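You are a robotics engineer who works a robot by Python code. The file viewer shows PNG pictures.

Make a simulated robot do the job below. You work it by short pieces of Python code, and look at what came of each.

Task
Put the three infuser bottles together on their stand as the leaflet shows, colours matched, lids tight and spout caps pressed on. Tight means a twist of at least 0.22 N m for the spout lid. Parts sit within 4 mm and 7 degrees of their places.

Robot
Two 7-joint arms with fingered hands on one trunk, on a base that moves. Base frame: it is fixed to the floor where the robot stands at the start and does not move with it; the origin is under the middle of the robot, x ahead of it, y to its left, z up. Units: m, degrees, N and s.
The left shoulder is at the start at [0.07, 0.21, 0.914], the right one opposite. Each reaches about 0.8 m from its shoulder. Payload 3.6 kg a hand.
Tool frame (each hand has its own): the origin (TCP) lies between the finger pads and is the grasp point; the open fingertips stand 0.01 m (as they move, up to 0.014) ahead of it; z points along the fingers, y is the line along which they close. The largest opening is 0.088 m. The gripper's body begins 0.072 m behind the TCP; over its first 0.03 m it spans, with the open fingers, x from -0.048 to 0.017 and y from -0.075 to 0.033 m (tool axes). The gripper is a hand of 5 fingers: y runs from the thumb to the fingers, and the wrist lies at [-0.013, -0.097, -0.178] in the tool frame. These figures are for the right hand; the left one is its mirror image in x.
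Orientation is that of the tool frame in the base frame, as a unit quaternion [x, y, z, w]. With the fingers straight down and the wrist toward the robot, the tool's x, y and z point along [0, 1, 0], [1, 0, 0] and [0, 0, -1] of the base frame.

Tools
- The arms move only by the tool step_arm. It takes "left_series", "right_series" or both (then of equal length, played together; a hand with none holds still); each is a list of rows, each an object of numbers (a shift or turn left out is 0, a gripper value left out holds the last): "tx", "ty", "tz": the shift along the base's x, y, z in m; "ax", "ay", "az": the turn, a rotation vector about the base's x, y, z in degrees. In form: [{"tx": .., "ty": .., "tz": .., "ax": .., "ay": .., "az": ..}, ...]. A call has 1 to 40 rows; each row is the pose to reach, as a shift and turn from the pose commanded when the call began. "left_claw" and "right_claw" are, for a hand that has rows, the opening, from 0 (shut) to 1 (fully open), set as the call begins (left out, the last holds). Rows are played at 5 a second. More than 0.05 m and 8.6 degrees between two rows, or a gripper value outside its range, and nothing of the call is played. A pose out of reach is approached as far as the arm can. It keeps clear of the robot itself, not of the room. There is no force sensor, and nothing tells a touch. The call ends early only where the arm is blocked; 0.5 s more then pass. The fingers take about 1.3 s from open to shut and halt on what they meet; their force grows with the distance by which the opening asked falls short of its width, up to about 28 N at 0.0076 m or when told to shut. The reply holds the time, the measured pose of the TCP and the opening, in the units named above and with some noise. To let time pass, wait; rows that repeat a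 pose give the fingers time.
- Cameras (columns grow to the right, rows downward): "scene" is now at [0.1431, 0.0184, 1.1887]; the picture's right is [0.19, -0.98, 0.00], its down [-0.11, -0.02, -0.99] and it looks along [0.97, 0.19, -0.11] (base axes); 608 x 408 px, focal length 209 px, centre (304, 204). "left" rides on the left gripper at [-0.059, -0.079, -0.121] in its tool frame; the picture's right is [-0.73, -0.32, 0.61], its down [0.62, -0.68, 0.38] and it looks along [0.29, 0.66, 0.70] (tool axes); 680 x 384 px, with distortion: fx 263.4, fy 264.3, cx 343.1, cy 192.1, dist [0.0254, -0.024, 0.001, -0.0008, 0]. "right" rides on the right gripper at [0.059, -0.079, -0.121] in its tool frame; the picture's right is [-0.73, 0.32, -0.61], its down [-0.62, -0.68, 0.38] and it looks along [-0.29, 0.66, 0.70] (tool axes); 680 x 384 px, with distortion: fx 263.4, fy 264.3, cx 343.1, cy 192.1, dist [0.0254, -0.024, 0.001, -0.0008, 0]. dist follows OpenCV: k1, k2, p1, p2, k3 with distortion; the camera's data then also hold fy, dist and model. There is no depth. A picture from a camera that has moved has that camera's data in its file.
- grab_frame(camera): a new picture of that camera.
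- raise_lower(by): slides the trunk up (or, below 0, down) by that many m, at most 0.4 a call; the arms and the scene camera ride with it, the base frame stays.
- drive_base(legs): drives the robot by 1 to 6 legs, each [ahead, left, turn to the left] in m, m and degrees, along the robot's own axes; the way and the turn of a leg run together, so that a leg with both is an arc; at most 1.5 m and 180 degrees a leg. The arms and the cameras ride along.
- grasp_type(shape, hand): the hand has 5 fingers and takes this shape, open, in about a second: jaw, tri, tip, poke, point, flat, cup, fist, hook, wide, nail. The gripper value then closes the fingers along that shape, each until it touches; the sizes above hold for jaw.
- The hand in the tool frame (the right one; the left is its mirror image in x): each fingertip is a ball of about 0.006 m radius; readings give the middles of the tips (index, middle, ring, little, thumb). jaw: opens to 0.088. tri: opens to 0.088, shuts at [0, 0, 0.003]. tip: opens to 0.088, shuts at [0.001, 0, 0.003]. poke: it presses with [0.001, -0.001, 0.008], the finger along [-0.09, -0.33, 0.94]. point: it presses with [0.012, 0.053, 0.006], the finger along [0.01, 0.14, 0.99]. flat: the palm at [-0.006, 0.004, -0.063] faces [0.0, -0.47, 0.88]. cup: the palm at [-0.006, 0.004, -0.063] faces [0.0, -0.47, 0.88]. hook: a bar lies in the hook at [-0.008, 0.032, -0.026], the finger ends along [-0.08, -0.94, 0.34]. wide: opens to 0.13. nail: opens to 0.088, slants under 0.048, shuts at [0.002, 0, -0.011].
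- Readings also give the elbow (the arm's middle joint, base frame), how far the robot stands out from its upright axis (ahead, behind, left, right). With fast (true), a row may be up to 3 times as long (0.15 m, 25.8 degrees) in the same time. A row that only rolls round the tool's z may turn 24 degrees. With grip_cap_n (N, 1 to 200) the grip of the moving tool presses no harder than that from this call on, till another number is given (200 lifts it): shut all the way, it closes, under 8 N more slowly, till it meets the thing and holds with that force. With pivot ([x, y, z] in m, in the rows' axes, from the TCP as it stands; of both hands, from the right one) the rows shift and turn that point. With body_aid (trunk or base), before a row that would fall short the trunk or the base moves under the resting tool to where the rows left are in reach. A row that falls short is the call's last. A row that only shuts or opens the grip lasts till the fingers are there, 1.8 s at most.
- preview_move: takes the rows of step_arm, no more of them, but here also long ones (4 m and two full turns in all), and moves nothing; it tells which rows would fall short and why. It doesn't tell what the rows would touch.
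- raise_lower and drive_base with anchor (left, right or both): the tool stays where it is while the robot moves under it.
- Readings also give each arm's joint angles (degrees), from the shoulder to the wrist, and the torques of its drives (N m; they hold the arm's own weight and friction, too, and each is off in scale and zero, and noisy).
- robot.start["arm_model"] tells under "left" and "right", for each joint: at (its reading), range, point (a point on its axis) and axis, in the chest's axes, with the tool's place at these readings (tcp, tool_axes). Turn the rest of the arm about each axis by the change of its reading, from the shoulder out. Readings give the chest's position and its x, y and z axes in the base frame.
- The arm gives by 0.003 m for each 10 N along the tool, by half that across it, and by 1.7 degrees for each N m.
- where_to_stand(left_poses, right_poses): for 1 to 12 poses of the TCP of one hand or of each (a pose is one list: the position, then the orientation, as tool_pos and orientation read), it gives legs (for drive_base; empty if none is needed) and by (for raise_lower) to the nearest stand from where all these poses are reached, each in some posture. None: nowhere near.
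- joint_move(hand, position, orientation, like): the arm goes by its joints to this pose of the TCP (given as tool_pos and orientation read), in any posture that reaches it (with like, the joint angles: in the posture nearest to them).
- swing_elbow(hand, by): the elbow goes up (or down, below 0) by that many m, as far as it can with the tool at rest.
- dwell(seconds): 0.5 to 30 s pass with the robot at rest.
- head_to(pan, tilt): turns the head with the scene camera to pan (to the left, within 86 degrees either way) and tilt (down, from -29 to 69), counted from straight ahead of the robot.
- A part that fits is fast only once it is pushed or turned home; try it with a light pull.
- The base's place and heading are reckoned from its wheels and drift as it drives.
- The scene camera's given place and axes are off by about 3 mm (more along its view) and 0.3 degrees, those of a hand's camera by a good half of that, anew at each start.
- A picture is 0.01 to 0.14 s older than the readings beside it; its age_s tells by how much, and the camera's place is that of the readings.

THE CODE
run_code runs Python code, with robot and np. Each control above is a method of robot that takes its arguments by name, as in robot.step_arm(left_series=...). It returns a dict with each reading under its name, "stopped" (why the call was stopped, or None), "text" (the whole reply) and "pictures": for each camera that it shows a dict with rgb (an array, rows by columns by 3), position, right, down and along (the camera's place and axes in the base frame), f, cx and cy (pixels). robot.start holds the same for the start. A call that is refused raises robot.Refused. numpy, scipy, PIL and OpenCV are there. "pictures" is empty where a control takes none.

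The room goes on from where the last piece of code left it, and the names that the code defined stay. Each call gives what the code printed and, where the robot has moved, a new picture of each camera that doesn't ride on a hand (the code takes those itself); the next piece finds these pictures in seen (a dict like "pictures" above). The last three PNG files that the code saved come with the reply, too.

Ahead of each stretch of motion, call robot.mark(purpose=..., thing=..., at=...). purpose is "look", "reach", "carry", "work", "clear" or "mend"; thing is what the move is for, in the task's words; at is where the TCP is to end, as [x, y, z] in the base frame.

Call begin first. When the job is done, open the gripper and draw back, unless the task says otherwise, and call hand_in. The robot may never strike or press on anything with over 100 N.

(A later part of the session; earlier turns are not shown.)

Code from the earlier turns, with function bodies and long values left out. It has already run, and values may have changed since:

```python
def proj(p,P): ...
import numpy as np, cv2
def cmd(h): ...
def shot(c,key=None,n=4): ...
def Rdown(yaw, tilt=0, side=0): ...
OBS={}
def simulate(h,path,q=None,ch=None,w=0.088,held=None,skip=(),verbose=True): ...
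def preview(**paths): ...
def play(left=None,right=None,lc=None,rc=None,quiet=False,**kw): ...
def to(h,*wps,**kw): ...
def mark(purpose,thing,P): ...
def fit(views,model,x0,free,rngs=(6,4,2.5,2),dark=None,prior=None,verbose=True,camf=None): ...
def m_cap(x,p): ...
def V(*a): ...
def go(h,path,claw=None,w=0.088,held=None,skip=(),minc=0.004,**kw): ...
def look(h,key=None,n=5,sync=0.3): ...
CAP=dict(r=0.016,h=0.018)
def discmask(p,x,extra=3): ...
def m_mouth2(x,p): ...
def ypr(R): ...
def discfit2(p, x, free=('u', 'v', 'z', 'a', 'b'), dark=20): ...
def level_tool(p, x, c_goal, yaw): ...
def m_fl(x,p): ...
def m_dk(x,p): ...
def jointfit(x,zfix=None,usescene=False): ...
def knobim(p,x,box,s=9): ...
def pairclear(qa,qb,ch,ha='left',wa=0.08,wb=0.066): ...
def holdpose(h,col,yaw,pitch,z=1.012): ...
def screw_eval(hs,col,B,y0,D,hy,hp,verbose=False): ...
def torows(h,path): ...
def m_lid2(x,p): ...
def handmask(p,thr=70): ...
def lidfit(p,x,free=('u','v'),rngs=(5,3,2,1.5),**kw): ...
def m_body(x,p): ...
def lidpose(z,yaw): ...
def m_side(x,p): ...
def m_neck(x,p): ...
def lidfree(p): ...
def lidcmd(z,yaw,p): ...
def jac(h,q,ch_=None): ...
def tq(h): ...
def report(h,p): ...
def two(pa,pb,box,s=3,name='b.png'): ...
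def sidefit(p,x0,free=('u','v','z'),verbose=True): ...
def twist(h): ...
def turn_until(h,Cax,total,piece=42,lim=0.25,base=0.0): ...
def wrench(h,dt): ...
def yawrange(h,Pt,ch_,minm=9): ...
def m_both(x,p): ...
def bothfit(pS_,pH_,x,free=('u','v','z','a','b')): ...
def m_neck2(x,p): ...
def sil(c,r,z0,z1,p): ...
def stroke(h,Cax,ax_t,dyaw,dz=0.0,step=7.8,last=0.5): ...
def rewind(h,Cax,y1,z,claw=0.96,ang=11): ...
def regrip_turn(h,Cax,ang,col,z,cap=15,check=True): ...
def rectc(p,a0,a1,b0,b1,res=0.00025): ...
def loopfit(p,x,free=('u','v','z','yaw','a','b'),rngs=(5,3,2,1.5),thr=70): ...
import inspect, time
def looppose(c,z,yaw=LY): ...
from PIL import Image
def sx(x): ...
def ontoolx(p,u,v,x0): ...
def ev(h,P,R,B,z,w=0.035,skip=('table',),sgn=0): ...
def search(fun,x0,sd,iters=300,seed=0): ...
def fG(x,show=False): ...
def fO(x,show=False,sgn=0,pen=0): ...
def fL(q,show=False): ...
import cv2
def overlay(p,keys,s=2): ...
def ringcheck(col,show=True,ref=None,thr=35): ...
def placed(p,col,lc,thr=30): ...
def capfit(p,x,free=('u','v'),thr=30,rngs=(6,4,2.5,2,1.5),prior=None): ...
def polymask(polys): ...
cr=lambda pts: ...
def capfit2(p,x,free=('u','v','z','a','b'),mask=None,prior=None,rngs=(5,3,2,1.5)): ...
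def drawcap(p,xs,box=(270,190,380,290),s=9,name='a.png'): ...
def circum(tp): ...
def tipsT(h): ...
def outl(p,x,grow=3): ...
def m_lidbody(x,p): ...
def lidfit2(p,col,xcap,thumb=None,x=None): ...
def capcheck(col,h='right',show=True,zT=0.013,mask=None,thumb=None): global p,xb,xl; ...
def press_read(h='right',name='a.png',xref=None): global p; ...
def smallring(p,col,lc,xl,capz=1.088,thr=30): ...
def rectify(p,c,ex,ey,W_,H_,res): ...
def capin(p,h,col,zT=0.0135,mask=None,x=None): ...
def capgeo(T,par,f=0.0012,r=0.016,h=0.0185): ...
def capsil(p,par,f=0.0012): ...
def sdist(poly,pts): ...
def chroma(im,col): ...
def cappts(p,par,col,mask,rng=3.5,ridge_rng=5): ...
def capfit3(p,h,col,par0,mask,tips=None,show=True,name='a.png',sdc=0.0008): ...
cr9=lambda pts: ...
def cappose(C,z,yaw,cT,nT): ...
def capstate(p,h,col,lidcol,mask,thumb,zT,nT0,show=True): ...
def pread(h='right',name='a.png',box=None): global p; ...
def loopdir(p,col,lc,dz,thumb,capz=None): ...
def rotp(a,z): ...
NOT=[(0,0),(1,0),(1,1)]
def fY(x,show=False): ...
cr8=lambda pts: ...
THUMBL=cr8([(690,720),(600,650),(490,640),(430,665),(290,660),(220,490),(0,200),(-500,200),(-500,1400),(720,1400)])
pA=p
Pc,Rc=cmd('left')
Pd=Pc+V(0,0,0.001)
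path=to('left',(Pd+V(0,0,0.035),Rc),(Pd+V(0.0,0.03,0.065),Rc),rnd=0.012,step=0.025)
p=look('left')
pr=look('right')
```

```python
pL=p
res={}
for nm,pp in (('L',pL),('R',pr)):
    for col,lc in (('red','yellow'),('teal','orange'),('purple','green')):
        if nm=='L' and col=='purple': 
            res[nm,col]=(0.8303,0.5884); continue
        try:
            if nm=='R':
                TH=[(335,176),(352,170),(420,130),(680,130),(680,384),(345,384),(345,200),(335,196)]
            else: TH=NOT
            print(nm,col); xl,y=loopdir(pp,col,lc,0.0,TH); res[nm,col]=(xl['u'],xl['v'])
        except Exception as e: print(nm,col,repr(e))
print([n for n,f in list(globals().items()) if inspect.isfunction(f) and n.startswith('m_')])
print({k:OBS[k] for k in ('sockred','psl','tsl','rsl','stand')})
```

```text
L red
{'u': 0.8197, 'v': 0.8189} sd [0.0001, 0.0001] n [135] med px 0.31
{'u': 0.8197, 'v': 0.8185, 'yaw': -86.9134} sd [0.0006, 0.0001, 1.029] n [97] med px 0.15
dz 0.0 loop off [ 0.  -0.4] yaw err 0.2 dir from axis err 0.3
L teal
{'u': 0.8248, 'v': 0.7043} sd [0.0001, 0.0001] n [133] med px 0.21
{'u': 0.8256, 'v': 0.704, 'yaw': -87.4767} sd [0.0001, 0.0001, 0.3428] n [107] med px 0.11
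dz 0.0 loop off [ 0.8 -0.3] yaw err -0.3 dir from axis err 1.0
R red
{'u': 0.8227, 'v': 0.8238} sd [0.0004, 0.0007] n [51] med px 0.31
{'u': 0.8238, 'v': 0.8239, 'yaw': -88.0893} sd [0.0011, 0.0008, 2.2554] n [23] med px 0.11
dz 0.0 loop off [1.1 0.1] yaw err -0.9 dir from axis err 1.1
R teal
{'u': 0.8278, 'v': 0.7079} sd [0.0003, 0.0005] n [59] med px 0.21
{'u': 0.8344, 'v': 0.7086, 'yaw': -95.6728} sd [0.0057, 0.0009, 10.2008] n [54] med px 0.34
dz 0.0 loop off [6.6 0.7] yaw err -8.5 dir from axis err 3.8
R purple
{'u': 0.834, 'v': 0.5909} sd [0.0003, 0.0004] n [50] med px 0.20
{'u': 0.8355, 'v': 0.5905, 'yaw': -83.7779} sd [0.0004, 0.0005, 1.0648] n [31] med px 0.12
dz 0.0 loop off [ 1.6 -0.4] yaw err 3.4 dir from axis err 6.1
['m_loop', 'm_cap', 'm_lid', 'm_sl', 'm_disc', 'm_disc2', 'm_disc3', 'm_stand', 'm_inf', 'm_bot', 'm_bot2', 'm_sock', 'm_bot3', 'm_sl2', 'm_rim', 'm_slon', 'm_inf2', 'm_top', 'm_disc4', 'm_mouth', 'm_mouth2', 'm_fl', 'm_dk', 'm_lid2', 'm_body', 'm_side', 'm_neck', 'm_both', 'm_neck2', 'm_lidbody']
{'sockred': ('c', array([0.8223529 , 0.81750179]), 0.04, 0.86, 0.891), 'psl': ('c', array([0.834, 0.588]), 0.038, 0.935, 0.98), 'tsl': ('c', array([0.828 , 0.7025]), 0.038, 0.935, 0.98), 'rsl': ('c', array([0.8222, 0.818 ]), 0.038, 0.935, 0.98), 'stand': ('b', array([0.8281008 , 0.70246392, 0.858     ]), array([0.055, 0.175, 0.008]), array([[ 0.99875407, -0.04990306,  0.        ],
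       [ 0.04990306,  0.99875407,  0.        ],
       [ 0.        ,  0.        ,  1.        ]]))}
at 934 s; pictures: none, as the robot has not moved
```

```python
Pc,Rc=cmd('left'); Pr_,Rr_=cmd('right')
pathL=to('left',(V(0.86,1.03,1.21),Rdown(-30,8)),n=6)
pathR=to('right',(Pr_+V(-0.01,-0.04,0.01),Rr_),n=6)
sL=simulate('left',pathL,w=0.088); sR=simulate('right',pathR,w=0.088)
t=preview(left=pathL,right=pathR)['text']
if t.startswith('every'):
    mark('clear','finished bottles',pathL[-1][0])
    r=play(left=pathL,right=pathR,lc=1.0,rc=1.0)
ps=shot('scene',n=6); pL2=look('left'); pR2=look('right')
def ov(p,box,s):
    im=cv2.resize(p['rgb'][box[1]:box[3],box[0]:box[2]],None,fx=s,fy=s,interpolation=cv2.INTER_CUBIC)
    return im
Image.fromarray(ov(ps,(265,220,415,305),8)).save('a.png')
Image.fromarray(pL2['rgb']).resize((1360,768),Image.BICUBIC).save('b.png')
Image.fromarray(pR2['rgb']).resize((1360,768),Image.BICUBIC).save('c.png')
```

```text
left n 6 ikerr 0.0000 jmargin (21, 4, 1) clear [(0.062, 'rspout', 'tip', 0), (0.081, 'rbot', 'tip', 0), (0.128, 'tbot', 'tip', 0), (0.128, 'tspout', 'tip', 0)] q [115.0, 80.0, -120.0, 127.0, 74.0, -41.0, 24.0]
right n 6 ikerr 0.0000 jmargin (15, 6, 5) clear [(0.141, 'pspout', 'tip', 0), (0.143, 'pbot', 'tip', 0), (0.185, 'CHEST', 'upper', 4), (0.225, 'psl', 'tip', 0)] q [107.0, 112.0, -108.0, 117.0, 124.0, -66.0, -63.0]
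preview: every row is in reach
left fingertips at the last pose, as now bent (base frame): [[1.343, 0.1, 1.21], [1.357, 0.104, 1.21], [1.357, 0.151, 1.254], [1.366, 0.155, 1.259], [1.331, 0.164, 1.201]]
right fingertips at the last pose, as now bent (base frame): [[0.836, -0.214, 1.194], [0.84, -0.227, 1.195], [0.791, -0.257, 1.236], [0.792, -0.267, 1.241], [0.759, -0.245, 1.18]]
left at [0.8611 1.0315 1.2089] err mm [ 1.1  1.5 -1.1] deg [ 0.  -0.2  0.1] w 0.0828 q [111.0, 81.0, -116.0, 127.0, 72.0, -41.0, 25.0]
right at [0.7187 0.3919 1.1905] err mm [-3.9 -0.  -0.5] deg [-0.2 -0.1 -0.1] w 0.0869 q [106.0, 113.0, -108.0, 118.0, 124.0, -66.0, -64.0]
at 937 s; pictures: scene, a.png, b.png, c.png
```

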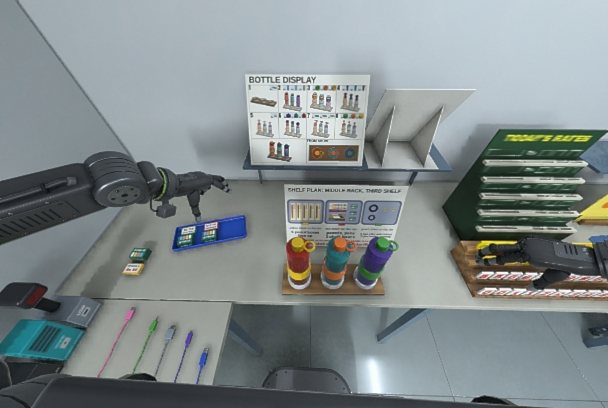

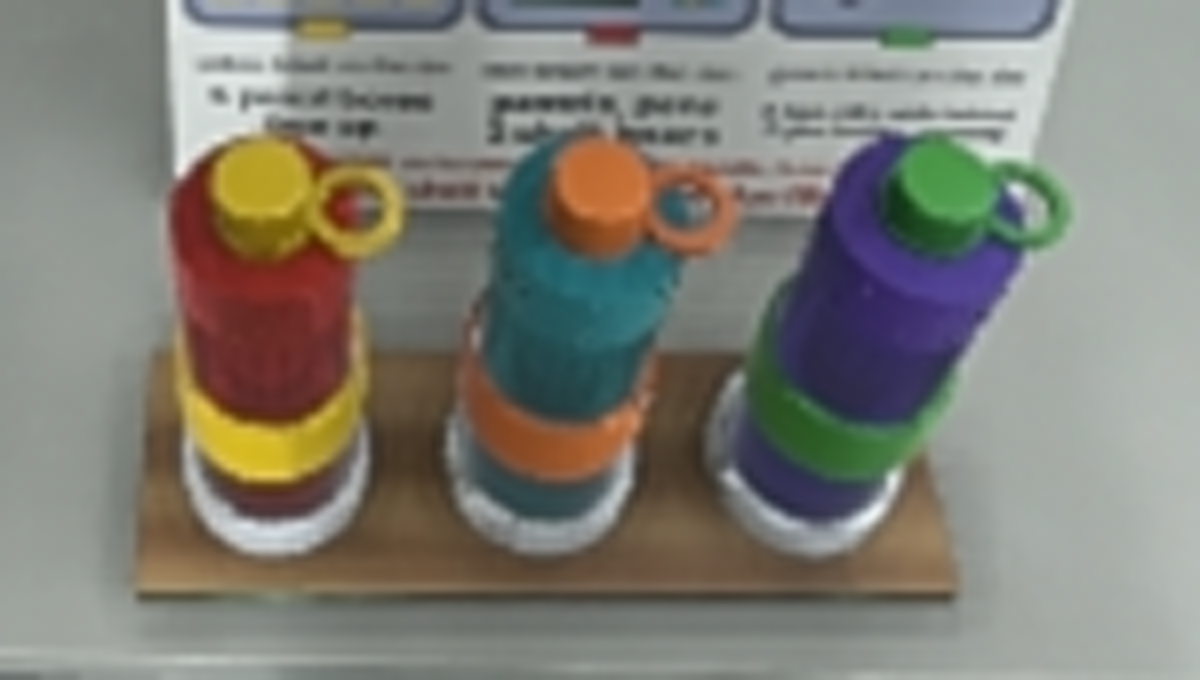

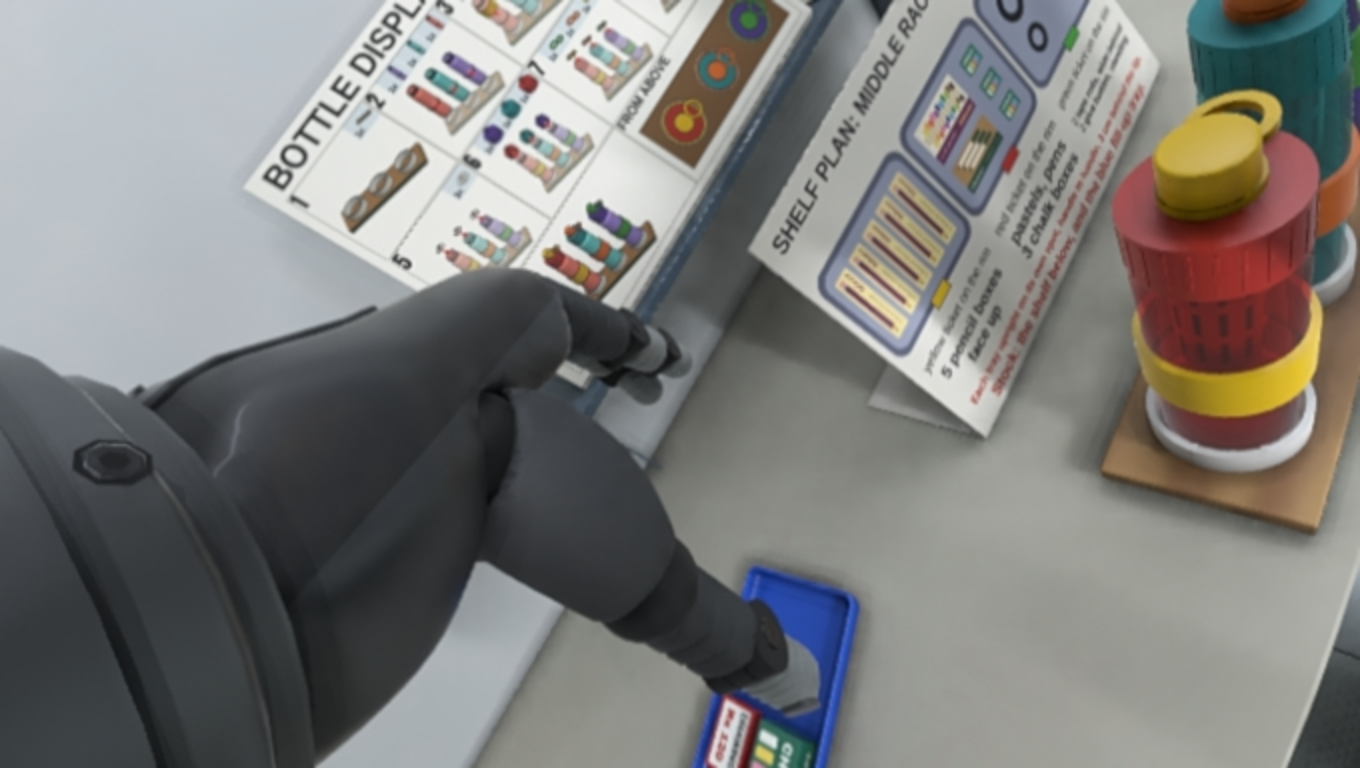

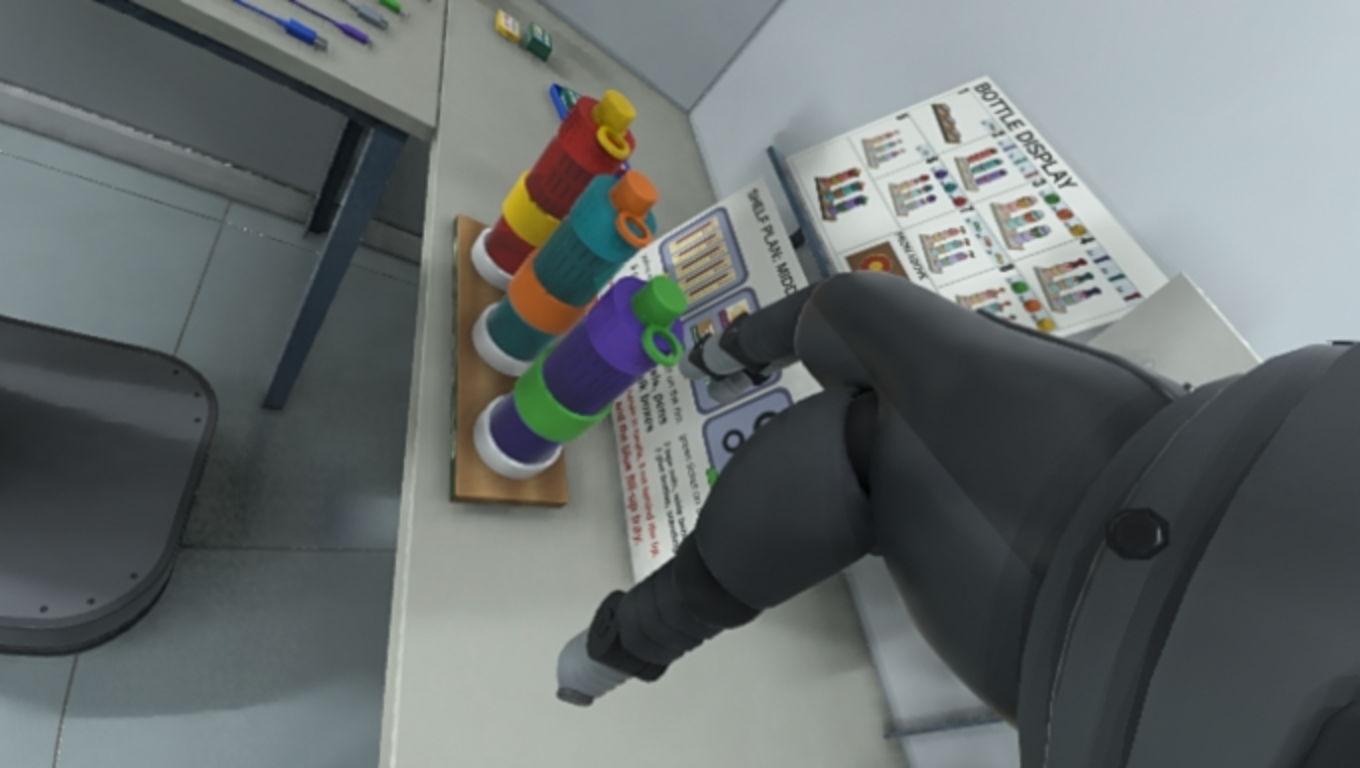

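```python
cand={k:sx(v) for k,v in globals().items() if isinstance(v,dict) and k.isupper() and len(v)<12 and all(isinstance(a,str) for a in v) and all(isinstance(b,(int,float,str,np.floating)) for b in v.values())}
print(cand)
def cylfit(p,x,free,m=None):
    x=dict(x); mm=handmask(p,45) if m is None else m
    return fit([dict(p,mask=mm)],m_cap,x,list(free),rngs=(4,3,2,1.5))
ims=[]
for col,lc in (('red','yellow'),('teal','orange')):
    u,v=res['L',col]
    x=dict(CAP,u=u,v=v,z=1.088,h=0.0185,a=0,b=0,col=lc)
    c=proj(pL,V(u,v,1.095))[0].astype(int)
    ims.append(drawcap(pL,[x,dict(x,r=0.0331,z=1.0482,h=0.0347)],box=(c[0]-50,max(0,c[1]-50),c[0]+70,max(0,c[1]-50)+110),s=6,name='a.png'))
Image.fromarray(np.hstack(ims)).save('a.png')
im=cv2.resize(pL['rgb'],None,fx=2,fy=2,interpolation=cv2.INTER_CUBIC); th=np.linspace(0,2*np.pi,60)
for col in ('red','teal','purple'):
    u,v=res['L',col]
    for rr,z in ((0.04,0.866),(0.04,0.891),(0.038,0.935),(0.038,0.98)):
        for a in proj(pL,np.c_[u+rr*np.cos(th),v+rr*np.sin(th),z+0*th]): cv2.circle(im,(int(2*a[0]+1),int(2*a[1]+1)),1,(255,0,255),-1)
Image.fromarray(im[:720,760:1260]).resize((750,1080),Image.BICUBIC).save('b.png')
```

```text
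{'LOOP': {'z': 0.85, 'd': 0.0312, 'R1': 0.018, 'R2': 0.0165, 'r1': 0.013, 'r2': 0.0115, 'h': 0.0045}, 'REF': {'board': 'l4', 'leaf': 'l4'}, 'DISC': {'r': 0.0236, 'h': 0.003, 'rk': 0.006, 'hk': 0.014, 'rh': 0.0118}, 'LID': {'r': 0.0331, 'h': 0.0347, 'rs': 0.011, 'H': 0.055, 'ri': 0.0087}, 'SOCK': {'red': 1, 'teal': 0, 'purple': -1}, 'CAP': {'r': 0.016, 'h': 0.018}, 'SLV': {'r': 0.037, 'h': 0.04, 'ri': 0.0343}, 'INF': {'r0': 0.0174, 'z1': 0.088, 'r1': 0.023, 'z2': 0.103, 'rf': 0.027, 't': 0.01, 'H': 0.1193, 'rm': 0.0175}, 'SHP': {}, 'KEY': {'red': 'r', 'teal': 't', 'purple': 'p'}, 'XS': {'r': 0.0331, 'h': 0.0347, 'rs': 0.011, 'H': 0.055, 'ri': 0.0087, 'u': 0.822, 'v': 0.8175, 'z': 1.056, 'col': 'red', 'a': 0, 'b': 0}}
at 937 s; pictures: a.png, b.png
```

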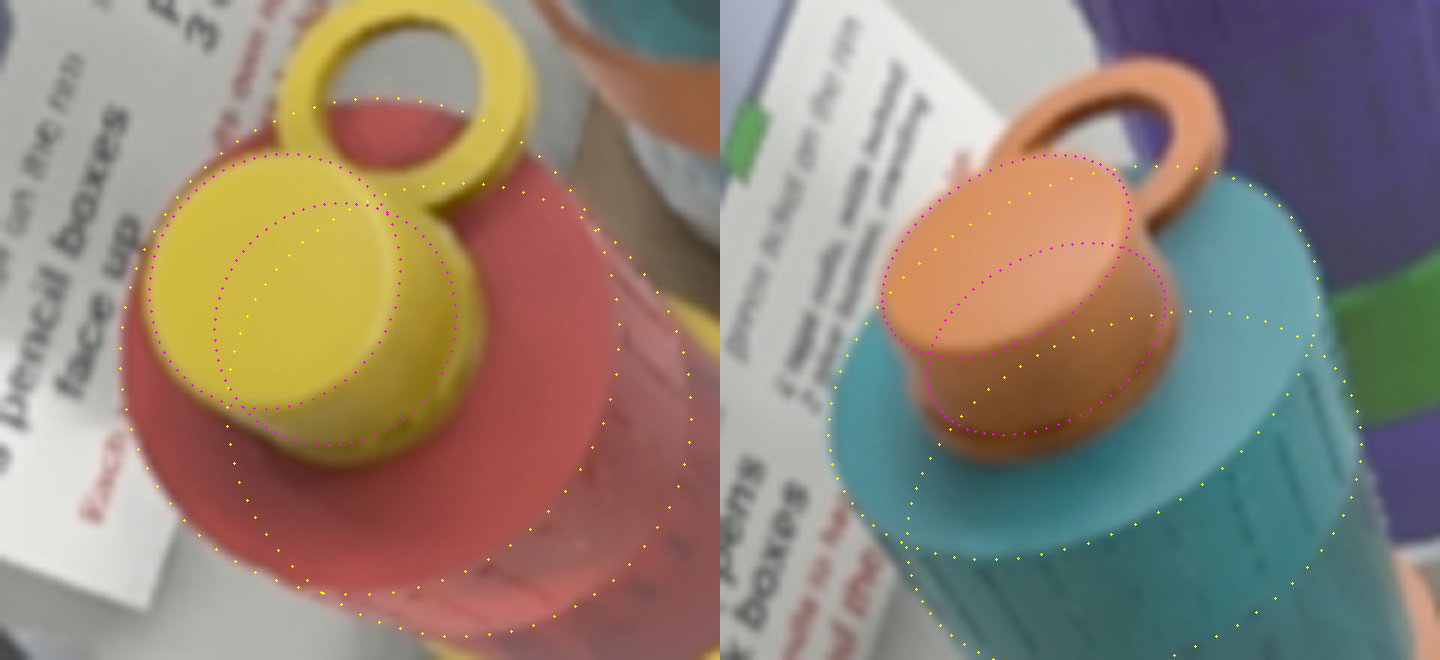

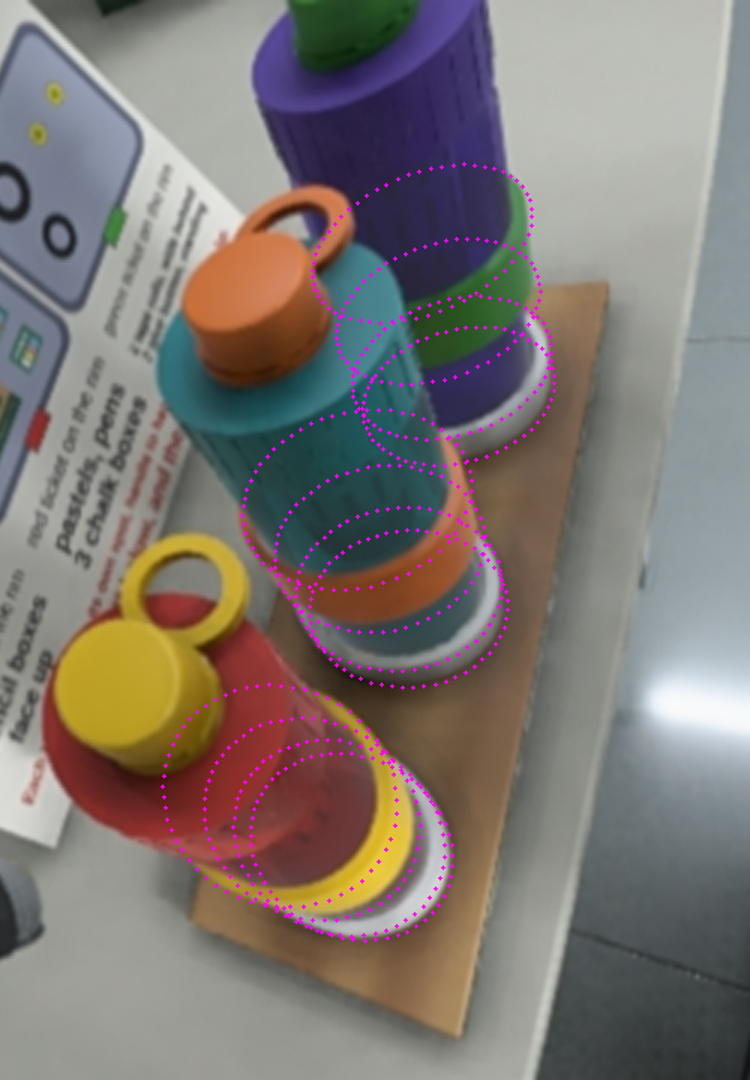

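Request:
hand_in()

```text
Handed in.
```

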